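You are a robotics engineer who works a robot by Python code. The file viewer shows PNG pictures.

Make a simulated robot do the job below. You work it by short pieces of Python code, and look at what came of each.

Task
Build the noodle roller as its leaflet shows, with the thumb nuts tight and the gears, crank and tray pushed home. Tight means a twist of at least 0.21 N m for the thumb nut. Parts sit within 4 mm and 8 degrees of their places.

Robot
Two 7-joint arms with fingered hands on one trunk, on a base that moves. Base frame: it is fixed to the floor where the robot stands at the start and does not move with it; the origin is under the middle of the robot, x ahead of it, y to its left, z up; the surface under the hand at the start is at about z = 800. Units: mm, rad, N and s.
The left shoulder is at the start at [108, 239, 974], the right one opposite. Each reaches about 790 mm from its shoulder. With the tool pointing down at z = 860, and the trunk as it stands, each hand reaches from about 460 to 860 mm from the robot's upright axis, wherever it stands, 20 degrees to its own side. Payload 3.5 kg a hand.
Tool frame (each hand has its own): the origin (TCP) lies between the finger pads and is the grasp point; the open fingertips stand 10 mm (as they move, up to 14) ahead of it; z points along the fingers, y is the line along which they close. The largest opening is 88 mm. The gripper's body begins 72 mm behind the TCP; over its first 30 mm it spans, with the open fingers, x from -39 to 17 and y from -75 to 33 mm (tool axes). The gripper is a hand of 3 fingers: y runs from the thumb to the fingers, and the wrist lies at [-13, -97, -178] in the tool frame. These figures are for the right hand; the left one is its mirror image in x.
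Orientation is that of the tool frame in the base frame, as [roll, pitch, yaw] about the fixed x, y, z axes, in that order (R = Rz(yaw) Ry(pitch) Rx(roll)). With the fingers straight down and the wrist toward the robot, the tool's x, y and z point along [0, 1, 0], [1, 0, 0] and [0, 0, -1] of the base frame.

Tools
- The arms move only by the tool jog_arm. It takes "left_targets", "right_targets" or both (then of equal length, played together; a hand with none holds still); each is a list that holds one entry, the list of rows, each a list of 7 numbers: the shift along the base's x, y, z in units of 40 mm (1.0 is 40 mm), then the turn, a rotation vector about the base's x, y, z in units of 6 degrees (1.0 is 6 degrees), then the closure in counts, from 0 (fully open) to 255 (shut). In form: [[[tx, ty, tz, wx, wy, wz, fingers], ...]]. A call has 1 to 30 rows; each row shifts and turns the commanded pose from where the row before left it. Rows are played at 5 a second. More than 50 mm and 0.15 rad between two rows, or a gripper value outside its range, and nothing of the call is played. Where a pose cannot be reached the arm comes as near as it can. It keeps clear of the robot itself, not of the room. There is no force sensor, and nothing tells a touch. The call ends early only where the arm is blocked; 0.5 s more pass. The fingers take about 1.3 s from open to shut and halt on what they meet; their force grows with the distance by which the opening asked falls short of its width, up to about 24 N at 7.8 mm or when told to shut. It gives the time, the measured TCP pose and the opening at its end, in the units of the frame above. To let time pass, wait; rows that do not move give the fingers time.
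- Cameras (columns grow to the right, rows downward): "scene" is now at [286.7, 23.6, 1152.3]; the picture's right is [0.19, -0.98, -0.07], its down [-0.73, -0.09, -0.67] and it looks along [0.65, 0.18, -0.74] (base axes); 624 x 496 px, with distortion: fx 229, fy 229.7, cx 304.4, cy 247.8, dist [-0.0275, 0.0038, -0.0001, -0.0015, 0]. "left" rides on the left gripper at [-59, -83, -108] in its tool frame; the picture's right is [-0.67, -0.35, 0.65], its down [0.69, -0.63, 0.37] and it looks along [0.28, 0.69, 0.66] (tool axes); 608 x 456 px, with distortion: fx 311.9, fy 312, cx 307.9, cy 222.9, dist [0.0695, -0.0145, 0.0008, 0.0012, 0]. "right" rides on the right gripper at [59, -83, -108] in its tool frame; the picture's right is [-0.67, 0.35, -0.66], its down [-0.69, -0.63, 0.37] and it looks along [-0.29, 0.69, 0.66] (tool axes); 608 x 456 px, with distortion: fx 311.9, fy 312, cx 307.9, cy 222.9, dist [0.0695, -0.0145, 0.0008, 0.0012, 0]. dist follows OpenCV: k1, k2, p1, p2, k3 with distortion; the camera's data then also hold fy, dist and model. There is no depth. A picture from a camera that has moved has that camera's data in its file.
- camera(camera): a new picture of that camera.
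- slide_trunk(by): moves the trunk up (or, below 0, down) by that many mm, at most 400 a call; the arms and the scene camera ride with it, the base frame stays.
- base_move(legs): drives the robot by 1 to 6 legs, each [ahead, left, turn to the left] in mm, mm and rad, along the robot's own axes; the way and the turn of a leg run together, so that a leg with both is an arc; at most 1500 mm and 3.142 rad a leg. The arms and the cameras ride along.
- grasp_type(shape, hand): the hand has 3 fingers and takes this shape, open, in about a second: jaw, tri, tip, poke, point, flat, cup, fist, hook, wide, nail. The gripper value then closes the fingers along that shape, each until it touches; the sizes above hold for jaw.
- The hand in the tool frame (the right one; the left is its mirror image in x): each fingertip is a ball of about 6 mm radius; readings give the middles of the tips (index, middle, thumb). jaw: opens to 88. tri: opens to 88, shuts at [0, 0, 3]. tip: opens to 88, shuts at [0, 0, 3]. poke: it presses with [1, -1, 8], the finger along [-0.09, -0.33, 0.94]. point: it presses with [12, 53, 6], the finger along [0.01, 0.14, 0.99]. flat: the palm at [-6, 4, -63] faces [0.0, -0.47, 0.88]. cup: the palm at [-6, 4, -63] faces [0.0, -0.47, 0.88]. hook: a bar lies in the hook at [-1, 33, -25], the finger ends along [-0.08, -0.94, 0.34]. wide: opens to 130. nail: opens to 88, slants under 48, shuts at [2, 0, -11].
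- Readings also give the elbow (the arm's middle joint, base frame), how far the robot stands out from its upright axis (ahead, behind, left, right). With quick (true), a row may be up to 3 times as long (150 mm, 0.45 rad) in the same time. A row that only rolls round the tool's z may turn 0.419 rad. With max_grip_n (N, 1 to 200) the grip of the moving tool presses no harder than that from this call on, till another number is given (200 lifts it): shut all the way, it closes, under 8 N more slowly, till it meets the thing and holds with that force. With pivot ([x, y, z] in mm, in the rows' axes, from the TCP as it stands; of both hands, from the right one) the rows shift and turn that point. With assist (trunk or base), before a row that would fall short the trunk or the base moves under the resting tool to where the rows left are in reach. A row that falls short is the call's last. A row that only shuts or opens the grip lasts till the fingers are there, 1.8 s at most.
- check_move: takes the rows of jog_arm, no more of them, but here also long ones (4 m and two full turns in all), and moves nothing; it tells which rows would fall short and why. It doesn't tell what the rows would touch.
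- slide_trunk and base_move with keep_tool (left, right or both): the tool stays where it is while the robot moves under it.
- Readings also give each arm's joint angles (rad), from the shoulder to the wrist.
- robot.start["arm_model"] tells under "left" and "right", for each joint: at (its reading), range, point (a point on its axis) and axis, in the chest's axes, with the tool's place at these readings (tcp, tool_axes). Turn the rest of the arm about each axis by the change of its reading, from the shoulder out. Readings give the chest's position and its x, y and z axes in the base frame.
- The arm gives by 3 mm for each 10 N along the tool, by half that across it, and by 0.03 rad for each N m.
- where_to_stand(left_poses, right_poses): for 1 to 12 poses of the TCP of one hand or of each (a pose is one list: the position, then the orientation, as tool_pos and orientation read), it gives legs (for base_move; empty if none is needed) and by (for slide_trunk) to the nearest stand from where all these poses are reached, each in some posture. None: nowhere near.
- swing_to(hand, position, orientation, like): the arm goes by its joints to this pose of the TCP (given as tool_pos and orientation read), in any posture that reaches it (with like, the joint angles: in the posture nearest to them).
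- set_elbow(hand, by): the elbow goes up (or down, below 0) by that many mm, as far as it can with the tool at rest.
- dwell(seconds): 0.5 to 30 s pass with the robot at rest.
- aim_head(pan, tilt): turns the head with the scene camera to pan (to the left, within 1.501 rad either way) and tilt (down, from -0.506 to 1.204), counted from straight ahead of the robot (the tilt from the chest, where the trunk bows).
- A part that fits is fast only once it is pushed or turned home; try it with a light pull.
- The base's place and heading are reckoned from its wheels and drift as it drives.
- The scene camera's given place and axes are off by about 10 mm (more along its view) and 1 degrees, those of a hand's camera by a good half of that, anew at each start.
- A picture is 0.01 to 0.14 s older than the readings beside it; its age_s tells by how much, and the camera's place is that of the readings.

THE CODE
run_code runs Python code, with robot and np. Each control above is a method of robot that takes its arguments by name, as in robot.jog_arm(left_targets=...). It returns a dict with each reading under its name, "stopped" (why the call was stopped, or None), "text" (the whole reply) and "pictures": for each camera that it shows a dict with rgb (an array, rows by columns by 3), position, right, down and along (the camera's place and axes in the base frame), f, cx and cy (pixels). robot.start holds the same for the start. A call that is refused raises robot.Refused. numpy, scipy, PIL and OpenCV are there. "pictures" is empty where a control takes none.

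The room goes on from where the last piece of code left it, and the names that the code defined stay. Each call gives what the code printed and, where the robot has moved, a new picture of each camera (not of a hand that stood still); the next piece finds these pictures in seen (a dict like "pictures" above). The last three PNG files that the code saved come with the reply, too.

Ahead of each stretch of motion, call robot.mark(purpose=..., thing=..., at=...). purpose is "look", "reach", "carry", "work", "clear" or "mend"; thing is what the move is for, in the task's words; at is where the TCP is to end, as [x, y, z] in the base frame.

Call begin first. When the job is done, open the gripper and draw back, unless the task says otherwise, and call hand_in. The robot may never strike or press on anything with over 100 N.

Request:
begin()

```text
The code runs in /workdir/runs/start0.
time_s: 0.0
left_tool_pos: [346.1, 441.3, 1060.9]
left_orientation: [-3.14, 0.001, 1.571]
left_width: 87.6
left_shape: jaw
left_fingertips: [[-5.3, 48.9, 2.5], [9.3, 49.8, 2.7], [-0.4, -50.1, 1.2]]
left_joint angles: [-0.717, 1.52, 1.993, 1.991, 2.646, -2.171, 1.147]
left_elbow: [65.5, 532.7, 1031.9]
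right_tool_pos: [461.6, 40.8, 1028.1]
right_orientation: [-3.141, 0.001, 1.571]
right_width: 87.7
right_shape: jaw
right_fingertips: [[5.2, 49.2, 1.5], [-9.3, 49.9, 2.7], [-0.3, -50.8, 1.4]]
right_joint angles: [2.716, 0.778, -1.494, 1.854, -1.998, 1.829, -2.073]
right_elbow: [347.5, -263.1, 1214.1]
trunk travel left (down, up): [-75.0, 380.0]
robot x, y, heading: [-1.2, -1.7, -0.004]
stands out: [526.0, 244.0, 603.0, 311.0]
chest position: [84.3, 0.7, 978.1]
chest axes: [[0.9285, -0.0006, -0.3713], [0.0, 1.0, -0.0017], [0.3713, 0.0016, 0.9285]]
head pan, tilt: [0.208, 0.456]
at 0 s; pictures: scene, right, left
```

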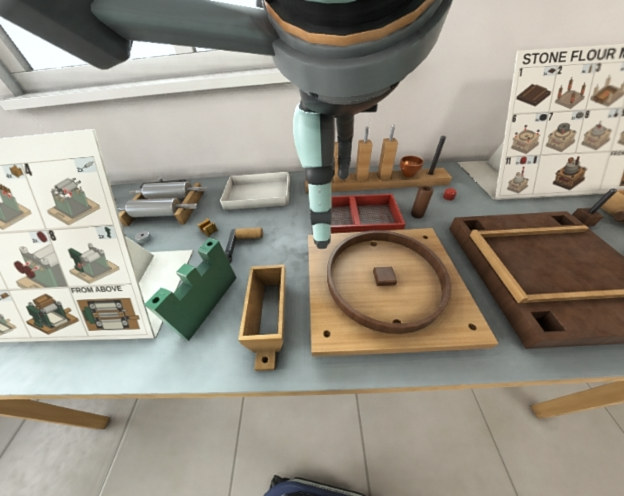

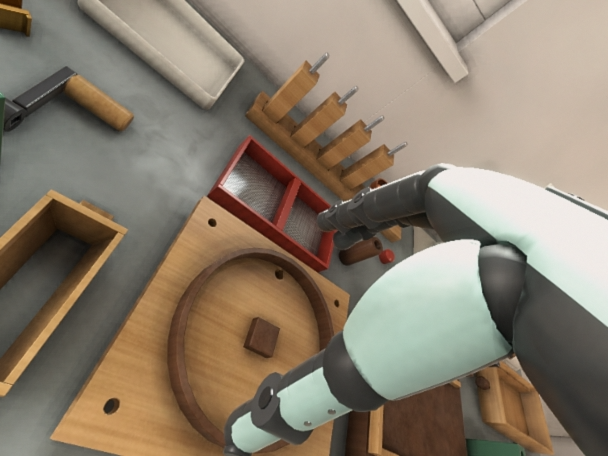

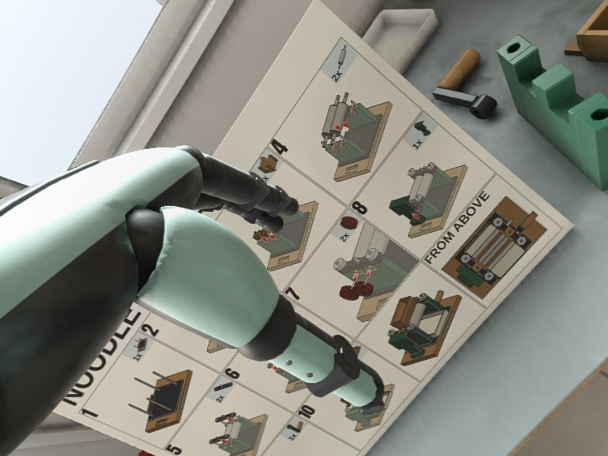

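```python
import numpy as np, cv2, json
from PIL import Image
print(robot.start.keys())
print(robot.start['arm_model'])
for k,v in robot.start['pictures'].items():
    print(k,{a:b for a,b in v.items() if a!='rgb'})
def save(p,name,s=2,box=None):
    im=Image.fromarray(p['rgb'] if isinstance(p,dict) else p)
    if box: im=im.crop(box)
    im=im.resize((int(im.width*s),int(im.height*s)),Image.BICUBIC)
    im.save(name)
P0=robot.start['pictures']
robot.mark(purpose="look",thing="leaflet",at=[346,441,1061])
r=robot.aim_head(pan=0.9,tilt=0.35)
print(r['text'])
```

```text
dict_keys(['stopped', 'text', 'time_s', 'left_tool_pos', 'left_orientation', 'left_width', 'left_shape', 'left_fingertips', 'left_joint angles', 'left_elbow', 'right_tool_pos', 'right_orientation', 'right_width', 'right_shape', 'right_fingertips', 'right_joint angles', 'right_elbow', 'trunk travel left (down, up)', 'robot x, y, heading', 'stands out', 'chest position', 'chest axes', 'head pan, tilt', 'pictures', 'arm_model'])
{'left': {'at': [-0.71716, 1.52071, 1.99299, 1.99212, 2.64644, -2.17189, 1.14581], 'range': [[-1.15192, 2.96706], [-0.40143, 2.56563], [-2.56563, 2.56563], [0.03491, 2.51327], [-2.86234, 2.86234], [-2.86234, 2.86234], [-3.00197, 3.00197]], 'point': [[36.1, 171.4, 0.5], [22.9, 237.3, 5.2], [2.5, 325.3, 8.1], [-37.9, 531.3, 42.6], [-11.5, 523.1, 134.5], [51.0, 450.5, 303.6], [98.1, 450.6, 275.3]], 'axis': [[0.0017, -0.9549, -0.297], [0.7557, 0.1957, -0.625], [0.2262, -0.9736, -0.0314], [0.9412, 0.2267, -0.2504], [-0.3215, 0.3734, -0.8702], [-0.8352, -0.3561, -0.419], [-0.8568, -0.0017, 0.5156]], 'slides': [False, False, False, False, False, False, False], 'tcp': [207.4, 438.2, 174.9], 'tool_axes': [[-0.0004, 1.0, 0.0028], [0.9275, -0.0007, 0.374], [0.374, 0.0027, -0.9274]]}, 'right': {'at':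 [2.71538, 0.77859, -1.49313, 1.85406, -1.99823, 1.82893, -2.07328], 'range': [[-1.15192, 2.96706], [-0.40143, 2.56563], [-2.56563, 2.56563], [0.03491, 2.51327], [-2.86234, 2.86234], [-2.86234, 2.86234], [-3.00197, 3.00197]], 'point': [[36.3, -174.6, -0.1], [44.4, -230.8, 36.2], [77.3, -249.1, 118.4], [157.4, -263.5, 315.0], [169.5, -170.1, 333.3], [171.7, 23.5, 315.7], [218.8, 23.6, 287.3]], 'axis': [[-0.0005, -0.9558, 0.294], [0.912, -0.121, -0.3918], [0.3638, -0.2023, 0.9092], [-0.924, 0.0452, 0.3798], [0.0115, 0.9958, -0.0905], [0.0361, 0.4194, -0.9071], [0.8564, 0.0021, -0.5163]], 'slides': [False, False, False, False, False, False, False], 'tcp': [328.0, 36.6, 186.9], 'tool_axes': [[-0.001, 1.0, 0.0025], [0.9277, 0.0, 0.3732], [0.3732, 0.0027, -0.9277]]}}
scene {'position': array([ 286.7,   23.6, 1152.3]), 'right': array([ 0.1907, -0.9788, -0.0746]), 'down': array([-0.7335, -0.0916, -0.6735]), 'along': array([ 0.6523,  0.1832, -0.7355]), 'f': 229.0, 'cx': 304.4, 'cy': 247.8, 'fy': 229.7, 'dist': array([-0.0275,  0.0038, -0.0001, -0.0015,  0.    ]), 'model': 'radial', 'age_s': 0.03}
right {'position': array([ 378.8,   99. , 1136.8]), 'right': array([ 0.3501, -0.67  ,  0.6546]), 'down': array([-0.6306, -0.6854, -0.3643]), 'along': array([ 0.6926, -0.2852, -0.6625]), 'f': 311.9, 'cx': 307.9, 'cy': 222.9, 'fy': 312.0, 'dist': array([ 0.0695, -0.0145,  0.0008,  0.0012,  0.    ]), 'model': 'radial', 'age_s': 0.03}
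left {'position': array([ 264.4,  382. , 1168.4]), 'right': array([-0.3492, -0.6693, -0.6559]), 'down': array([-0.6281,  0.6866, -0.3662]), 'along': array([ 0.6954,  0.284 , -0.6601]), 'f': 311.9, 'cx': 307.9, 'cy': 222.9, 'fy': 312.0, 'dist': array([ 0.0695, -0.0145,  0.0008,  0.0012,  0.    ]), 'model': 'radial', 'age_s': 0.024}
time_s: 1.4
left_tool_pos: [346.1, 441.2, 1061.0]
left_orientation: [-3.139, 0.003, 1.571]
left_width: 87.6
left_shape: jaw
left_fingertips: [[-5.3, 48.9, 2.5], [9.3, 49.8, 2.7], [-0.4, -50.1, 1.2]]
left_joint angles: [-0.719, 1.522, 1.993, 1.991, 2.648, -2.173, 1.147]
left_elbow: [65.3, 531.3, 1034.7]
right_tool_pos: [461.3, 40.9, 1028.1]
right_orientation: [-3.139, 0.002, 1.571]
right_width: 87.7
right_shape: jaw
right_fingertips: [[5.2, 49.2, 1.5], [-9.3, 49.9, 2.7], [-0.3, -50.8, 1.4]]
right_joint angles: [2.716, 0.778, -1.494, 1.854, -1.997, 1.831, -2.073]
right_elbow: [347.5, -263.1, 1214.1]
trunk travel left (down, up): [-75.0, 380.0]
robot x, y, heading: [-1.2, -1.7, -0.004]
stands out: [526.0, 244.0, 603.0, 311.0]
chest position: [84.3, 0.8, 978.1]
chest axes: [[0.9285, -0.0006, -0.3713], [0.0, 1.0, -0.0017], [0.3713, 0.0016, 0.9285]]
head pan, tilt: [0.841, 0.361]
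cut short: leg 1
at 1 s; pictures: scene
```

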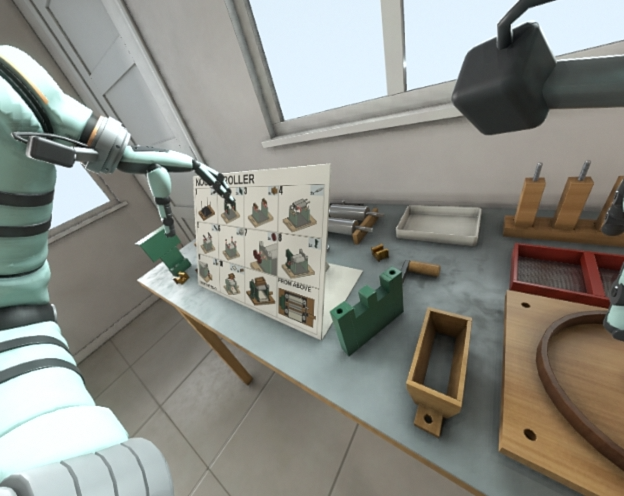

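```python
def K(p): return np.array([[p['f'],0,p['cx']],[0,p.get('fy',p['f']),p['cy']],[0,0,1.]])
def Rm(p): return np.array([p['right'],p['down'],p['along']],float)
def ray(p,u,v):
    x=cv2.undistortPointsIter(np.array([[[u,v]]],float),K(p),np.array(p['dist'],float),None,None,(3,100,1e-9))[0,0]
    d=Rm(p).T@np.array([x[0],x[1],1.]); return d/np.linalg.norm(d)
def onz(p,u,v,z=800):
    d=ray(p,u,v); o=np.array(p['position']); return o+d*(z-o[2])/d[2]
def proj(p,X):
    X=np.atleast_2d(np.array(X,float)); c=(X-np.array(p['position']))@Rm(p).T
    return cv2.projectPoints(c,np.zeros(3),np.zeros(3),K(p),np.array(p['dist'],float))[0][:,0]
def tri(*obs):
    A=np.zeros((3,3));b=np.zeros(3)
    for p,u,v in obs:
        d=ray(p,u,v);M=np.eye(3)-np.outer(d,d);A+=M;b+=M@np.array(p['position'])
    X=np.linalg.solve(A,b)
    return X,[np.round(proj(p,X)[0]-[u,v],1) for p,u,v in obs]
np.set_printoptions(precision=2,suppress=True,linewidth=150)
S0=P0['scene'];S1=seen['scene']
for n,(u,v) in dict(edge1=(0,397),edge2=(620,380),leafR=(155,337),hopper=(265,365),back=(300,172)).items(): print(n,onz(S0,u,v))
for n,(u,v) in dict(edgeL=(138,280),leafR=(322,339),leafL=(199,285),green=(175,275),crank=(410,272)).items(): print(n,onz(S1,u,v))
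save(S1,'a.png',4,(120,150,400,360))
save(P0['left'],'b.png',2.5)
save(S0,'c.png',4,(0,120,300,380))
```

```text
edge1 [251.95 500.31 800.  ]
edge2 [ 423.26 -340.85  800.  ]
leafR [374.76 317.38 800.  ]
hopper [366.56 124.24 800.  ]
back [901.02 183.63 800.  ]
edgeL [148.32 997.22 800.  ]
leafR [376.15 307.4  800.  ]
leafL [284.6 723.1 800. ]
green [250.72 866.77 800.  ]
crank [604.33 255.48 800.  ]
at 1 s; pictures: a.png, b.png, c.png
```

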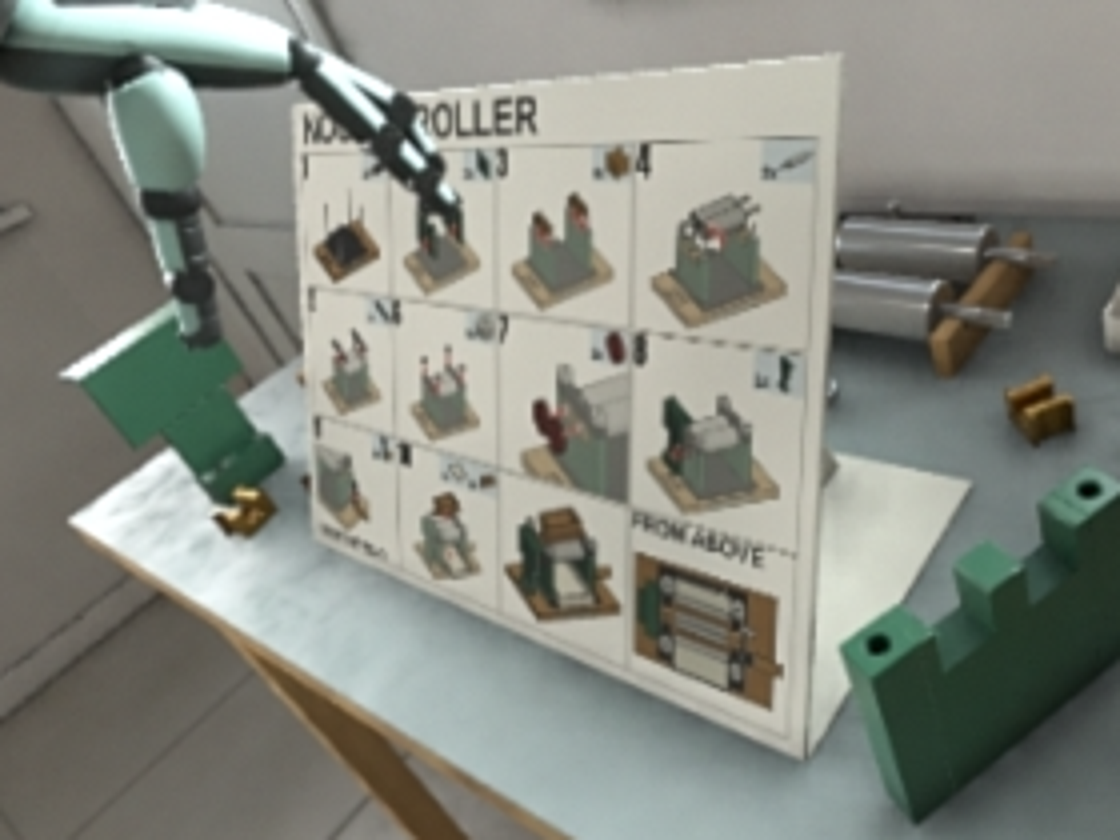

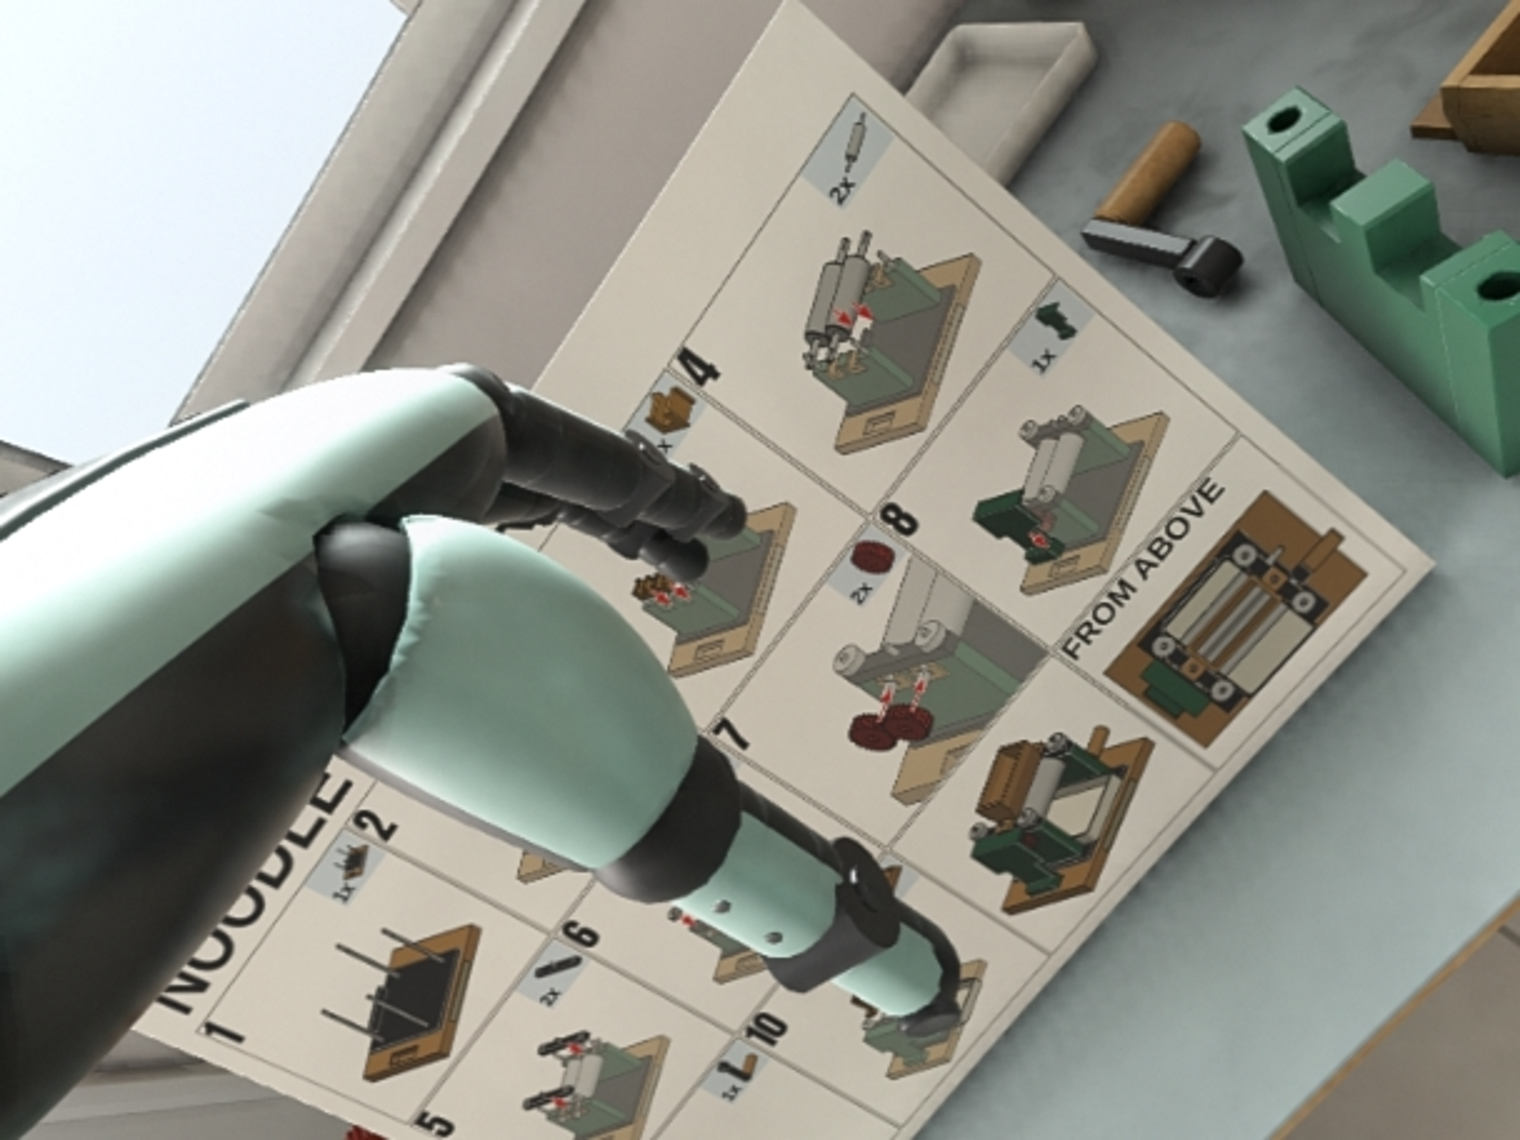

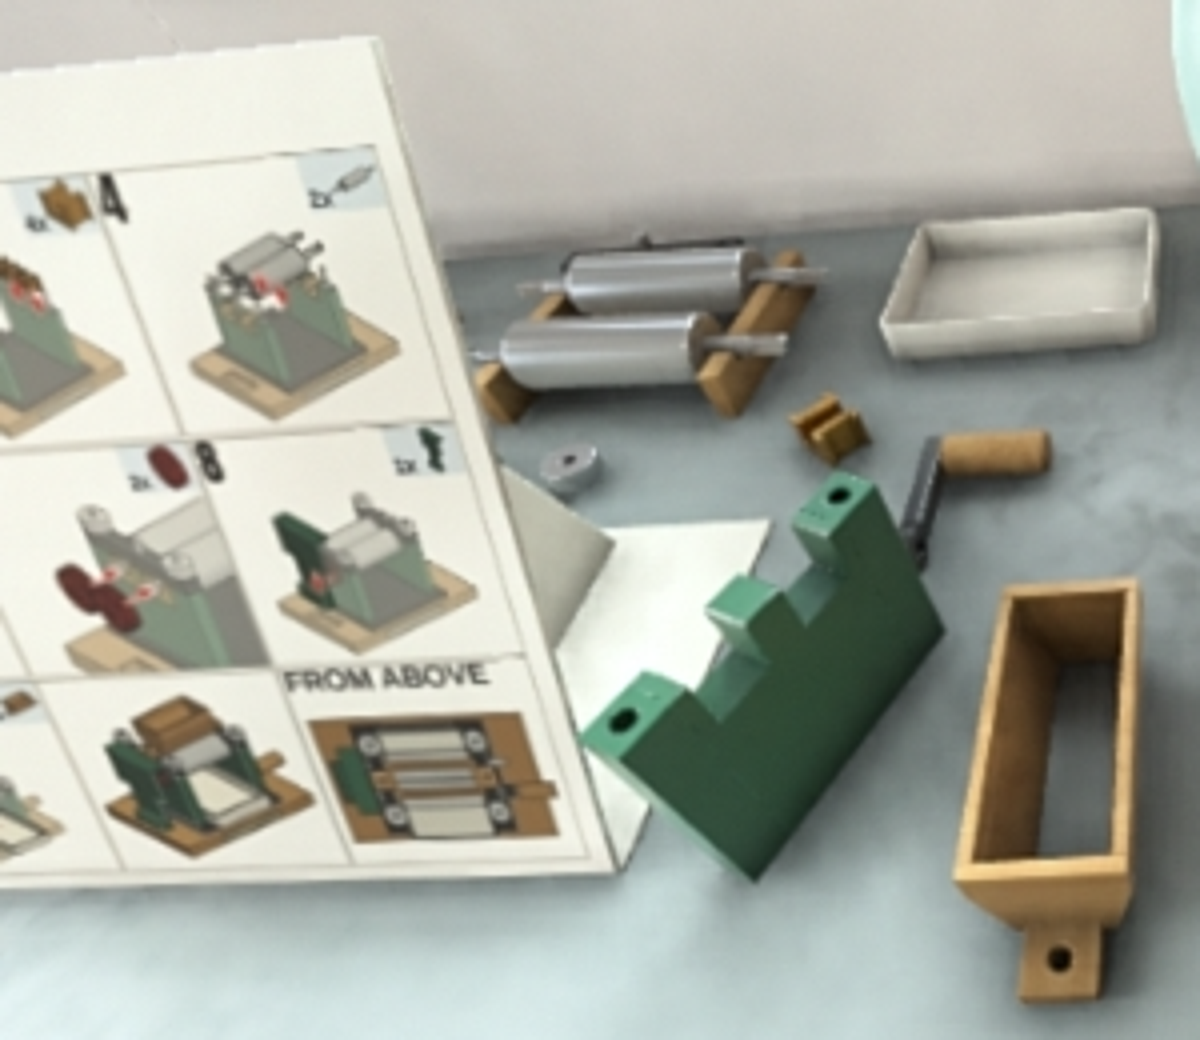

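```python
L0=P0['left']
print(tri((S0,94.5,129.5),(S1,330.5,163.5),(L0,316,0)))
print(tri((S0,155,337.5),(S1,321.5,339.5),(L0,573,226)))
print(S1['position'],S1['along'])
```

```text
(array([ 519.78,  334.05, 1069.01]), [array([ 0. , -0.7]), array([-0.2, -1.7]), array([3.4, 3.7])])
(array([375.86, 305.29, 811.43]), [array([ 2.9, -2.6]), array([-0.2, -3.3]), array([10.8,  6.1])])
[ 261.    81.9 1173.4] [ 0.45  0.7  -0.56]
at 1 s; pictures: none, as the robot has not moved
```

```python
robot.mark(purpose="look",thing="noodle roller parts",at=[346,441,1360])
r=robot.slide_trunk(by=300)
print(r['text'])
```

```text
time_s: 5.7
left_tool_pos: [347.9, 441.5, 1359.7]
left_orientation: [3.139, 0.005, 1.571]
left_width: 87.6
left_shape: jaw
left_fingertips: [[-5.3, 48.9, 2.5], [9.3, 49.8, 2.7], [-0.4, -50.1, 1.2]]
left_joint angles: [-0.518, 1.784, 1.169, 1.847, 2.327, -1.805, 0.937]
left_elbow: [18.9, 529.0, 1386.9]
right_tool_pos: [463.8, 40.8, 1325.8]
right_orientation: [-3.141, 0.001, 1.569]
right_width: 87.8
right_shape: jaw
right_fingertips: [[5.2, 49.2, 1.5], [-9.3, 49.9, 2.7], [-0.3, -50.8, 1.4]]
right_joint angles: [2.302, 0.628, -1.679, 1.576, -1.881, 1.489, -2.155]
right_elbow: [256.9, -242.9, 1532.3]
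trunk travel left (down, up): [-375.0, 80.0]
robot x, y, heading: [-1.2, -1.7, -0.004]
stands out: [527.0, 230.0, 600.0, 306.0]
chest position: [-21.2, 3.0, 1298.4]
chest axes: [[0.9998, -0.0001, -0.0213], [0.0, 1.0, -0.0019], [0.0213, 0.0019, 0.9998]]
head pan, tilt: [0.841, 0.361]
at 6 s; pictures: scene, right, left
```

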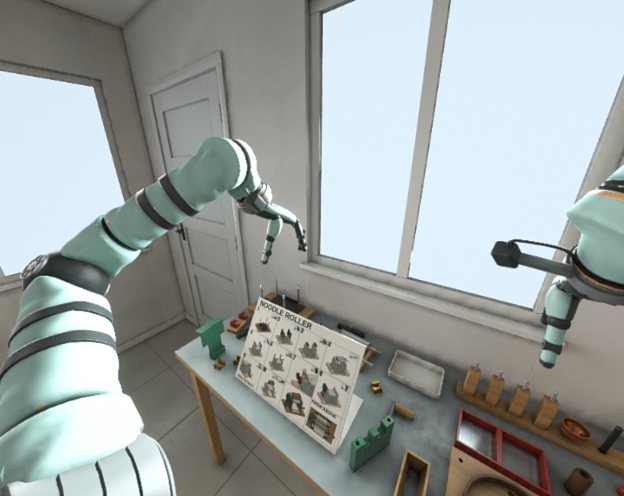

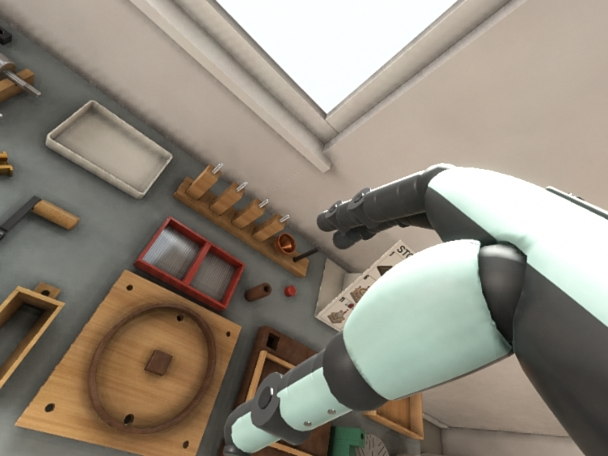

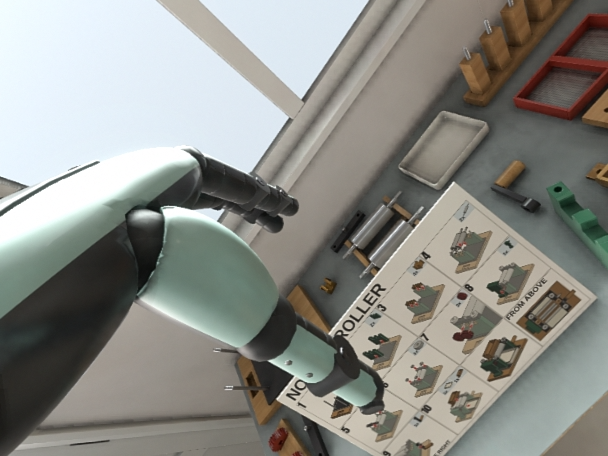

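```python
S2=seen['scene'];L2=seen['left'];R2=seen['right']
robot.mark(purpose="look",thing="noodle roller parts",at=[140,1030,1360])
r=robot.base_move(legs=[[-56,550,0.204]])
print(r['text'])
r=robot.aim_head(pan=0.0,tilt=0.85)
print(r['text'])
```

```text
time_s: 9.6
left_tool_pos: [131.2, 1042.1, 1360.2]
left_orientation: [3.139, 0.001, 1.785]
left_width: 87.6
left_shape: jaw
left_fingertips: [[-5.3, 48.9, 2.5], [9.3, 49.8, 2.7], [-0.4, -50.1, 1.2]]
left_joint angles: [-0.517, 1.784, 1.173, 1.848, 2.33, -1.813, 0.942]
left_elbow: [-208.7, 1057.1, 1387.3]
right_tool_pos: [330.4, 674.0, 1327.0]
right_orientation: [-3.14, 0.001, 1.784]
right_width: 87.8
right_shape: jaw
right_fingertips: [[5.2, 49.2, 1.5], [-9.3, 49.9, 2.7], [-0.3, -50.8, 1.4]]
right_joint angles: [2.304, 0.63, -1.677, 1.576, -1.881, 1.491, -2.157]
right_elbow: [190.1, 353.2, 1531.4]
trunk travel left (down, up): [-372.0, 82.0]
robot x, y, heading: [-115.9, 536.5, 0.218]
stands out: [526.0, 239.0, 601.0, 305.0]
chest position: [-135.7, 535.9, 1297.8]
chest axes: [[0.9772, 0.2112, -0.0205], [-0.2113, 0.9774, -0.0029], [0.0194, 0.0072, 0.9998]]
head pan, tilt: [0.841, 0.361]
time_s: 11.2
left_tool_pos: [132.7, 1041.8, 1360.0]
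left_orientation: [3.139, -0.001, 1.785]
left_width: 87.6
left_shape: jaw
left_fingertips: [[-5.3, 48.9, 2.5], [9.3, 49.8, 2.7], [-0.4, -50.1, 1.2]]
left_joint angles: [-0.517, 1.784, 1.173, 1.847, 2.33, -1.813, 0.942]
left_elbow: [-208.7, 1057.1, 1387.3]
right_tool_pos: [330.4, 673.3, 1327.6]
right_orientation: [-3.139, 0.001, 1.784]
right_width: 87.8
right_shape: jaw
right_fingertips: [[5.2, 49.2, 1.5], [-9.3, 49.9, 2.7], [-0.3, -50.8, 1.4]]
right_joint angles: [2.304, 0.63, -1.677, 1.576, -1.881, 1.491, -2.157]
right_elbow: [185.2, 355.6, 1528.9]
trunk travel left (down, up): [-372.0, 82.0]
robot x, y, heading: [-115.9, 536.4, 0.218]
stands out: [526.0, 239.0, 600.0, 306.0]
chest position: [-134.5, 534.6, 1298.4]
chest axes: [[0.9772, 0.2112, -0.0208], [-0.2112, 0.9774, -0.0018], [0.0199, 0.0062, 0.9998]]
head pan, tilt: [0.002, 0.85]
at 11 s; pictures: scene, right, left
```

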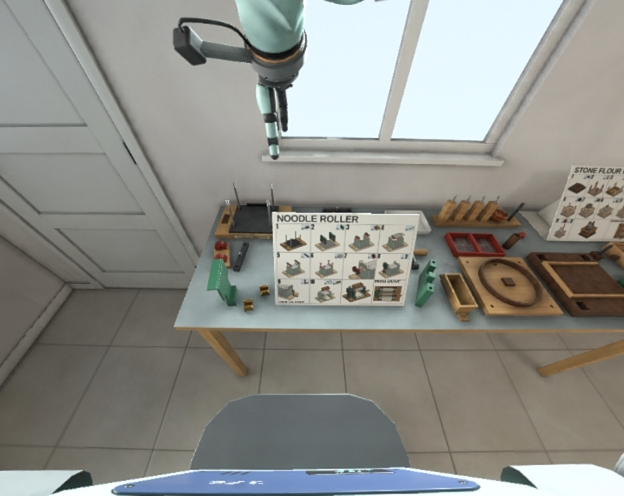

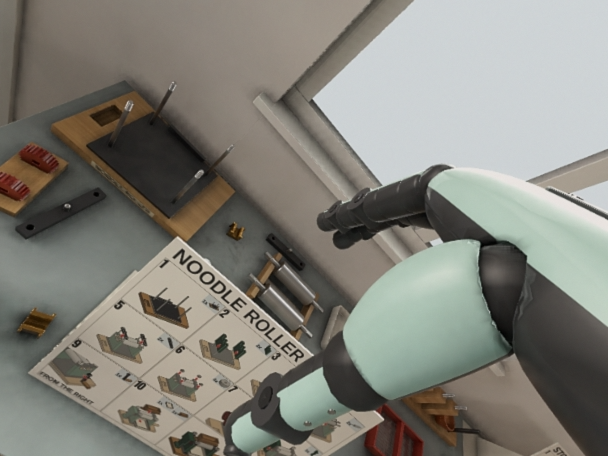

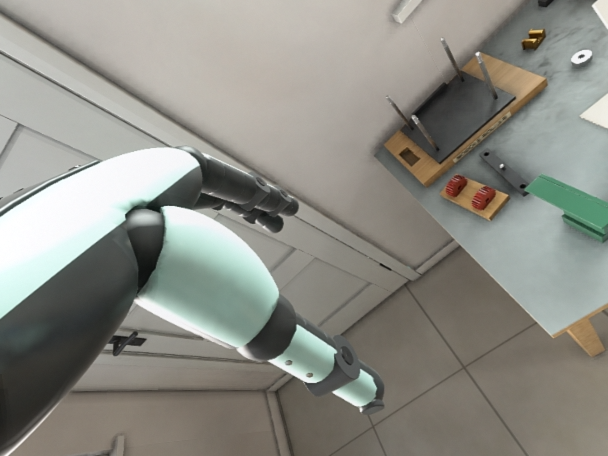

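```python
S3=seen['scene'];L3=seen['left'];R3=seen['right']
save(S3,'a.png',5,(190,170,490,340))
save(R3,'b.png',3.5,(0,60,400,456))
save(L3,'c.png',4.5,(360,0,608,280))
print(S3['position'],S3['along'])
```

```text
[ -25.2  558.  1493.5] [ 0.63  0.14 -0.76]
at 11 s; pictures: a.png, b.png, c.png
```

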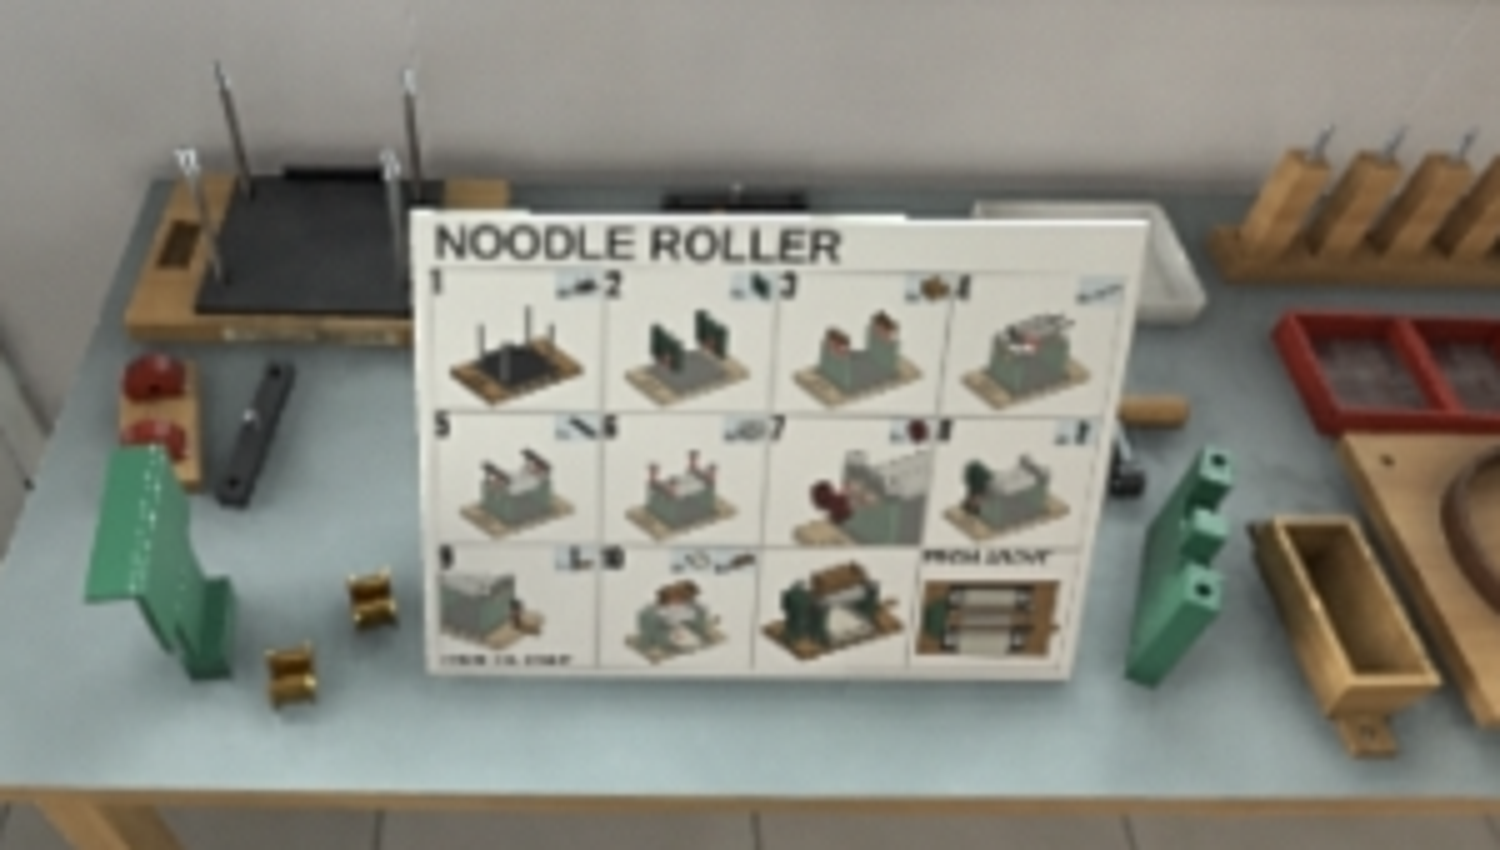

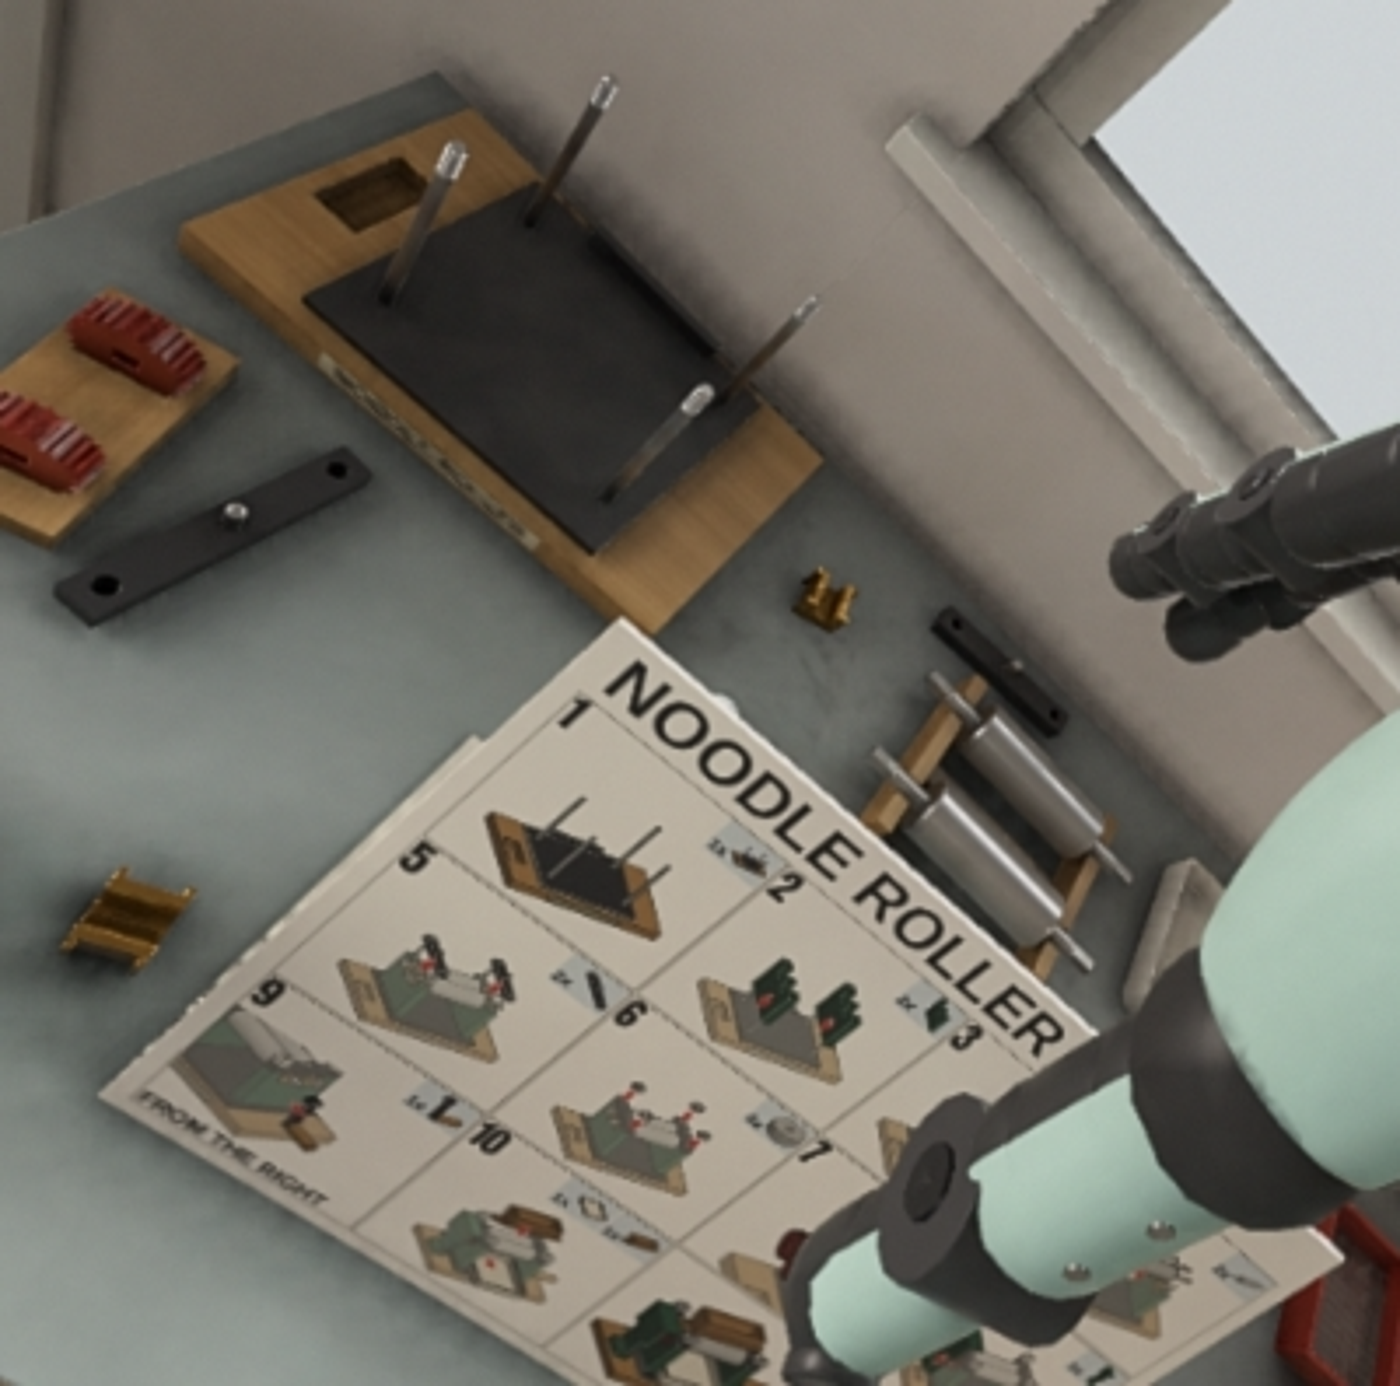

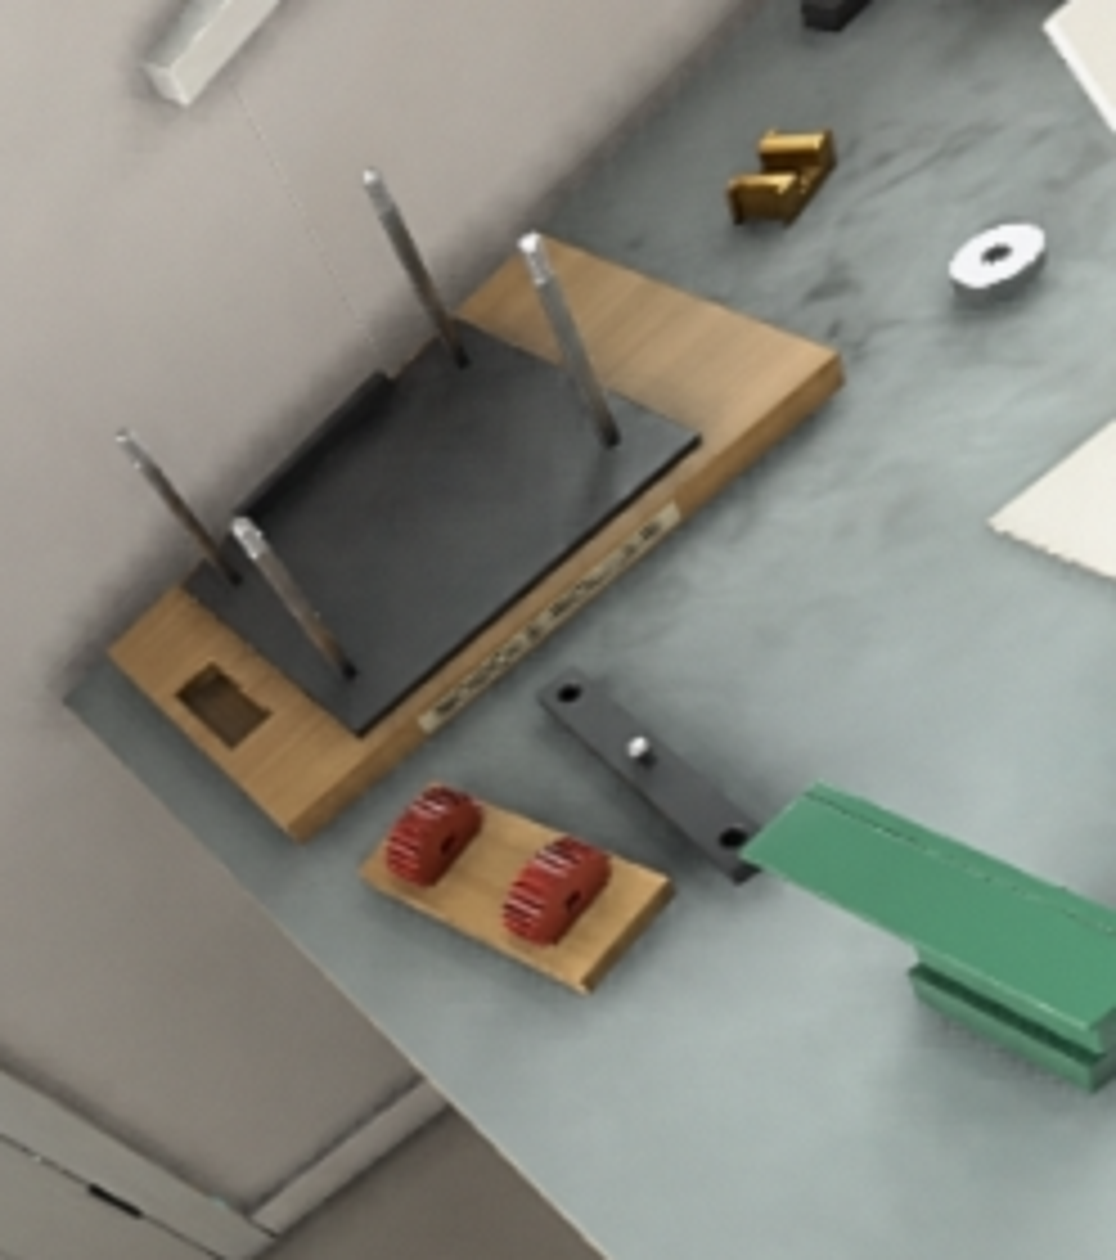

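```python
a=onz(S3,175,327);b=onz(S3,620,328)
print(a,b,np.arctan2(-(a-b)[0],(a-b)[1]))
def c3(x,y): return (x/3.5, 60+y/3.5)
def l3(x,y): return (360+x/4.5, y/4.5)
def s3(x,y): return (190+x/5,170+y/5)
def T3(name,r,l,s=None):
    o=[]
    if r:o.append((R3,*c3(*r)))
    if l:o.append((L3,*l3(*l)))
    if s:o.append((S3,*s3(*s)))
    X,e=tri(*o);print(name,X,e);return X
T3('postFL top',(455,147),(243,522),(187,152))
T3('postBL top',(607,80),(123,433),(219,62))
T3('postFR top',(705,388),(530,240),(389,155))
T3('postBR top',(812,299),(371,174),(409,70))
T3('postFL bot',(385,300),(350,673),(220,285))
T3('postBL bot',(530,223),(236,580),(246,197))
T3('postFR bot',(604,499),(613,443))
T3('postBR bot',(724,403),(462,364))
T3('boardFL',(180,232),(290,826),(127,322))
T3('boardBL',(470,110),(108,652),(180,178))
T3('boardBR',(823,457),(548,236),(508,182))
T3('tableBL',(440,72),(63,700),(153,178))
T3('strap pin',(235,510),(637,745),(250,414))
T3('bearing back',(825,598),(783,175))
save(R2,'a.png',4,(280,300,500,456))
save(P0['right'],'b.png',4,(330,300,608,456))
save(S3,'c.png',5,(470,150,624,340))
```

```text
[ 148.74 1003.17  800.  ] [ 436.22 -373.3   800.  ] 0.2058953229239002
postFL top [567.74 966.26 983.23] [array([-0.3, -0.3]), array([3.2, 4.8]), array([ 0.7, -3.2])]
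postBL top [667.16 984.55 987.73] [array([ 0.1, -1.3]), array([3.1, 4. ]), array([ 0.5, -2.5])]
postFR top [597.61 823.91 980.83] [array([-0.7, -0.4]), array([3.1, 5. ]), array([ 0.8, -3.1])]
postBR top [697.58 842.25 982.44] [array([ 0.4, -0.5]), array([3.3, 4.8]), array([ 0.3, -2.9])]
postFL bot [565.92 967.85 854.23] [array([-1.7, -1.6]), array([3.6, 5.1]), array([ 1.6, -3.4])]
postBL bot [664.75 985.47 859.89] [array([-2.1, -1.5]), array([3. , 4.3]), array([ 1.5, -3.2])]
postFR bot [595.41 822.9  860.31] [array([ 1.4, -2.7]), array([2.9, 1. ])]
postBR bot [706.37 841.08 856.81] [array([ 0.9, -1.5]), array([1.5, 0.7])]
boardFL [ 514.59 1029.55  845.2 ] [array([ 0.6, -1.9]), array([3.7, 4.6]), array([ 0.9, -2.6])]
boardBL [ 690.74 1063.47  848.56] [array([-1.2, -0.9]), array([3.2, 4.7]), array([ 1.1, -3.5])]
boardBR [745.86 778.89 845.77] [array([-1.3,  0.8]), array([1.5, 3.8]), array([ 0.8, -2.9])]
tableBL [ 709.   1104.9   824.55] [array([-1.4, -1. ]), array([2.7, 4. ]), array([ 1.1, -3. ])]
strap pin [448.49 896.69 846.4 ] [array([-0.5, -1.8]), array([4.3, 5.2]), array([ 1.3, -3. ])]
bearing back [684.09 702.46 845.73] [array([ 0.9, -1.8]), array([2.3, 0.6])]
at 11 s; pictures: a.png, b.png, c.png
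```

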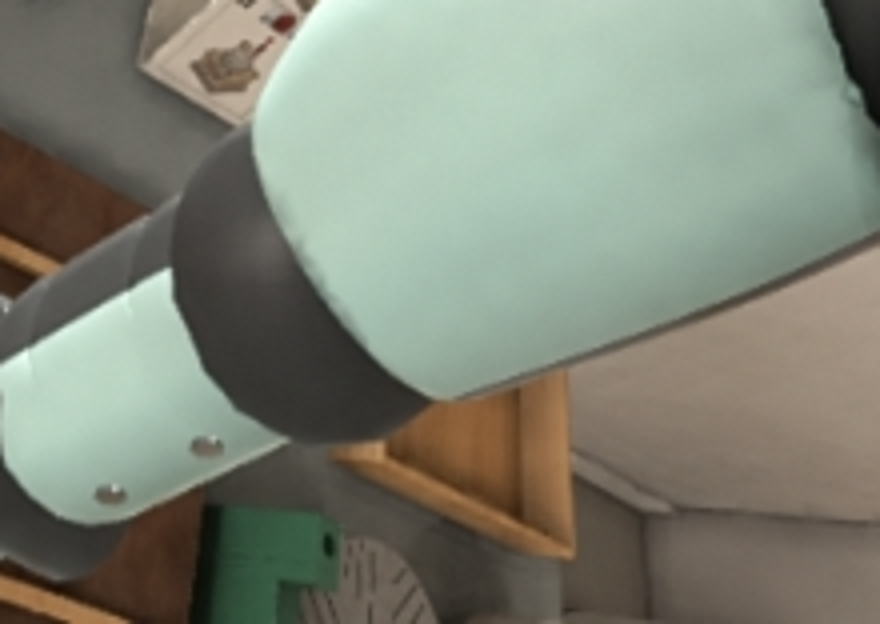

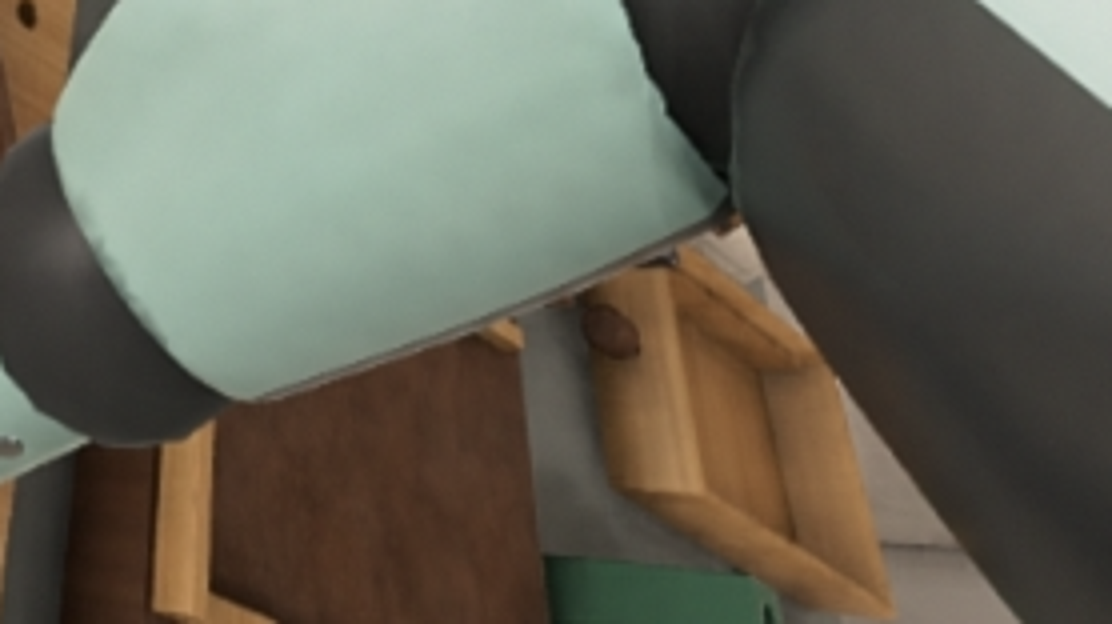

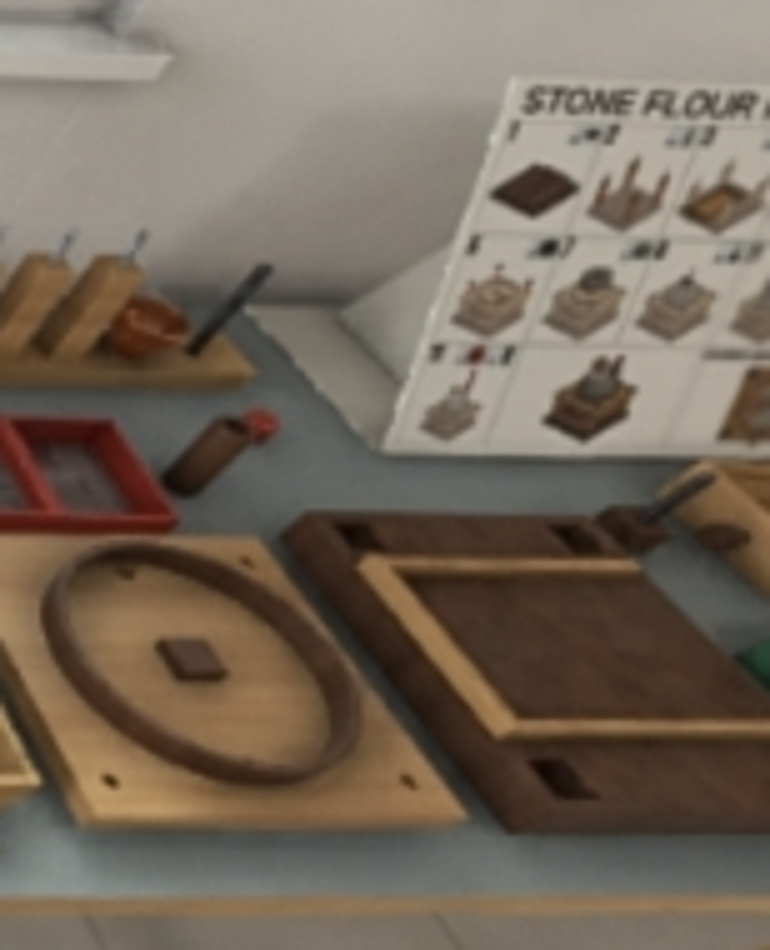

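```python
robot.mark(purpose="look",thing="noodle roller parts",at=[330,673,1327])
r=robot.aim_head(pan=-1.0,tilt=0.6)
print(r['text'][-200:])
S4=robot.camera(camera='scene')['pictures']['scene']
save(S4,'a.png',5,(180,150,480,360))
```

```text
ands out: [526.0, 239.0, 600.0, 306.0]
chest position: [-134.4, 534.4, 1298.4]
chest axes: [[0.9772, 0.2112, -0.0208], [-0.2112, 0.9774, -0.0017], [0.02, 0.0061, 0.9998]]
head pan, tilt: [-0.998, 0.6]
at 13 s; pictures: scene, a.png
```

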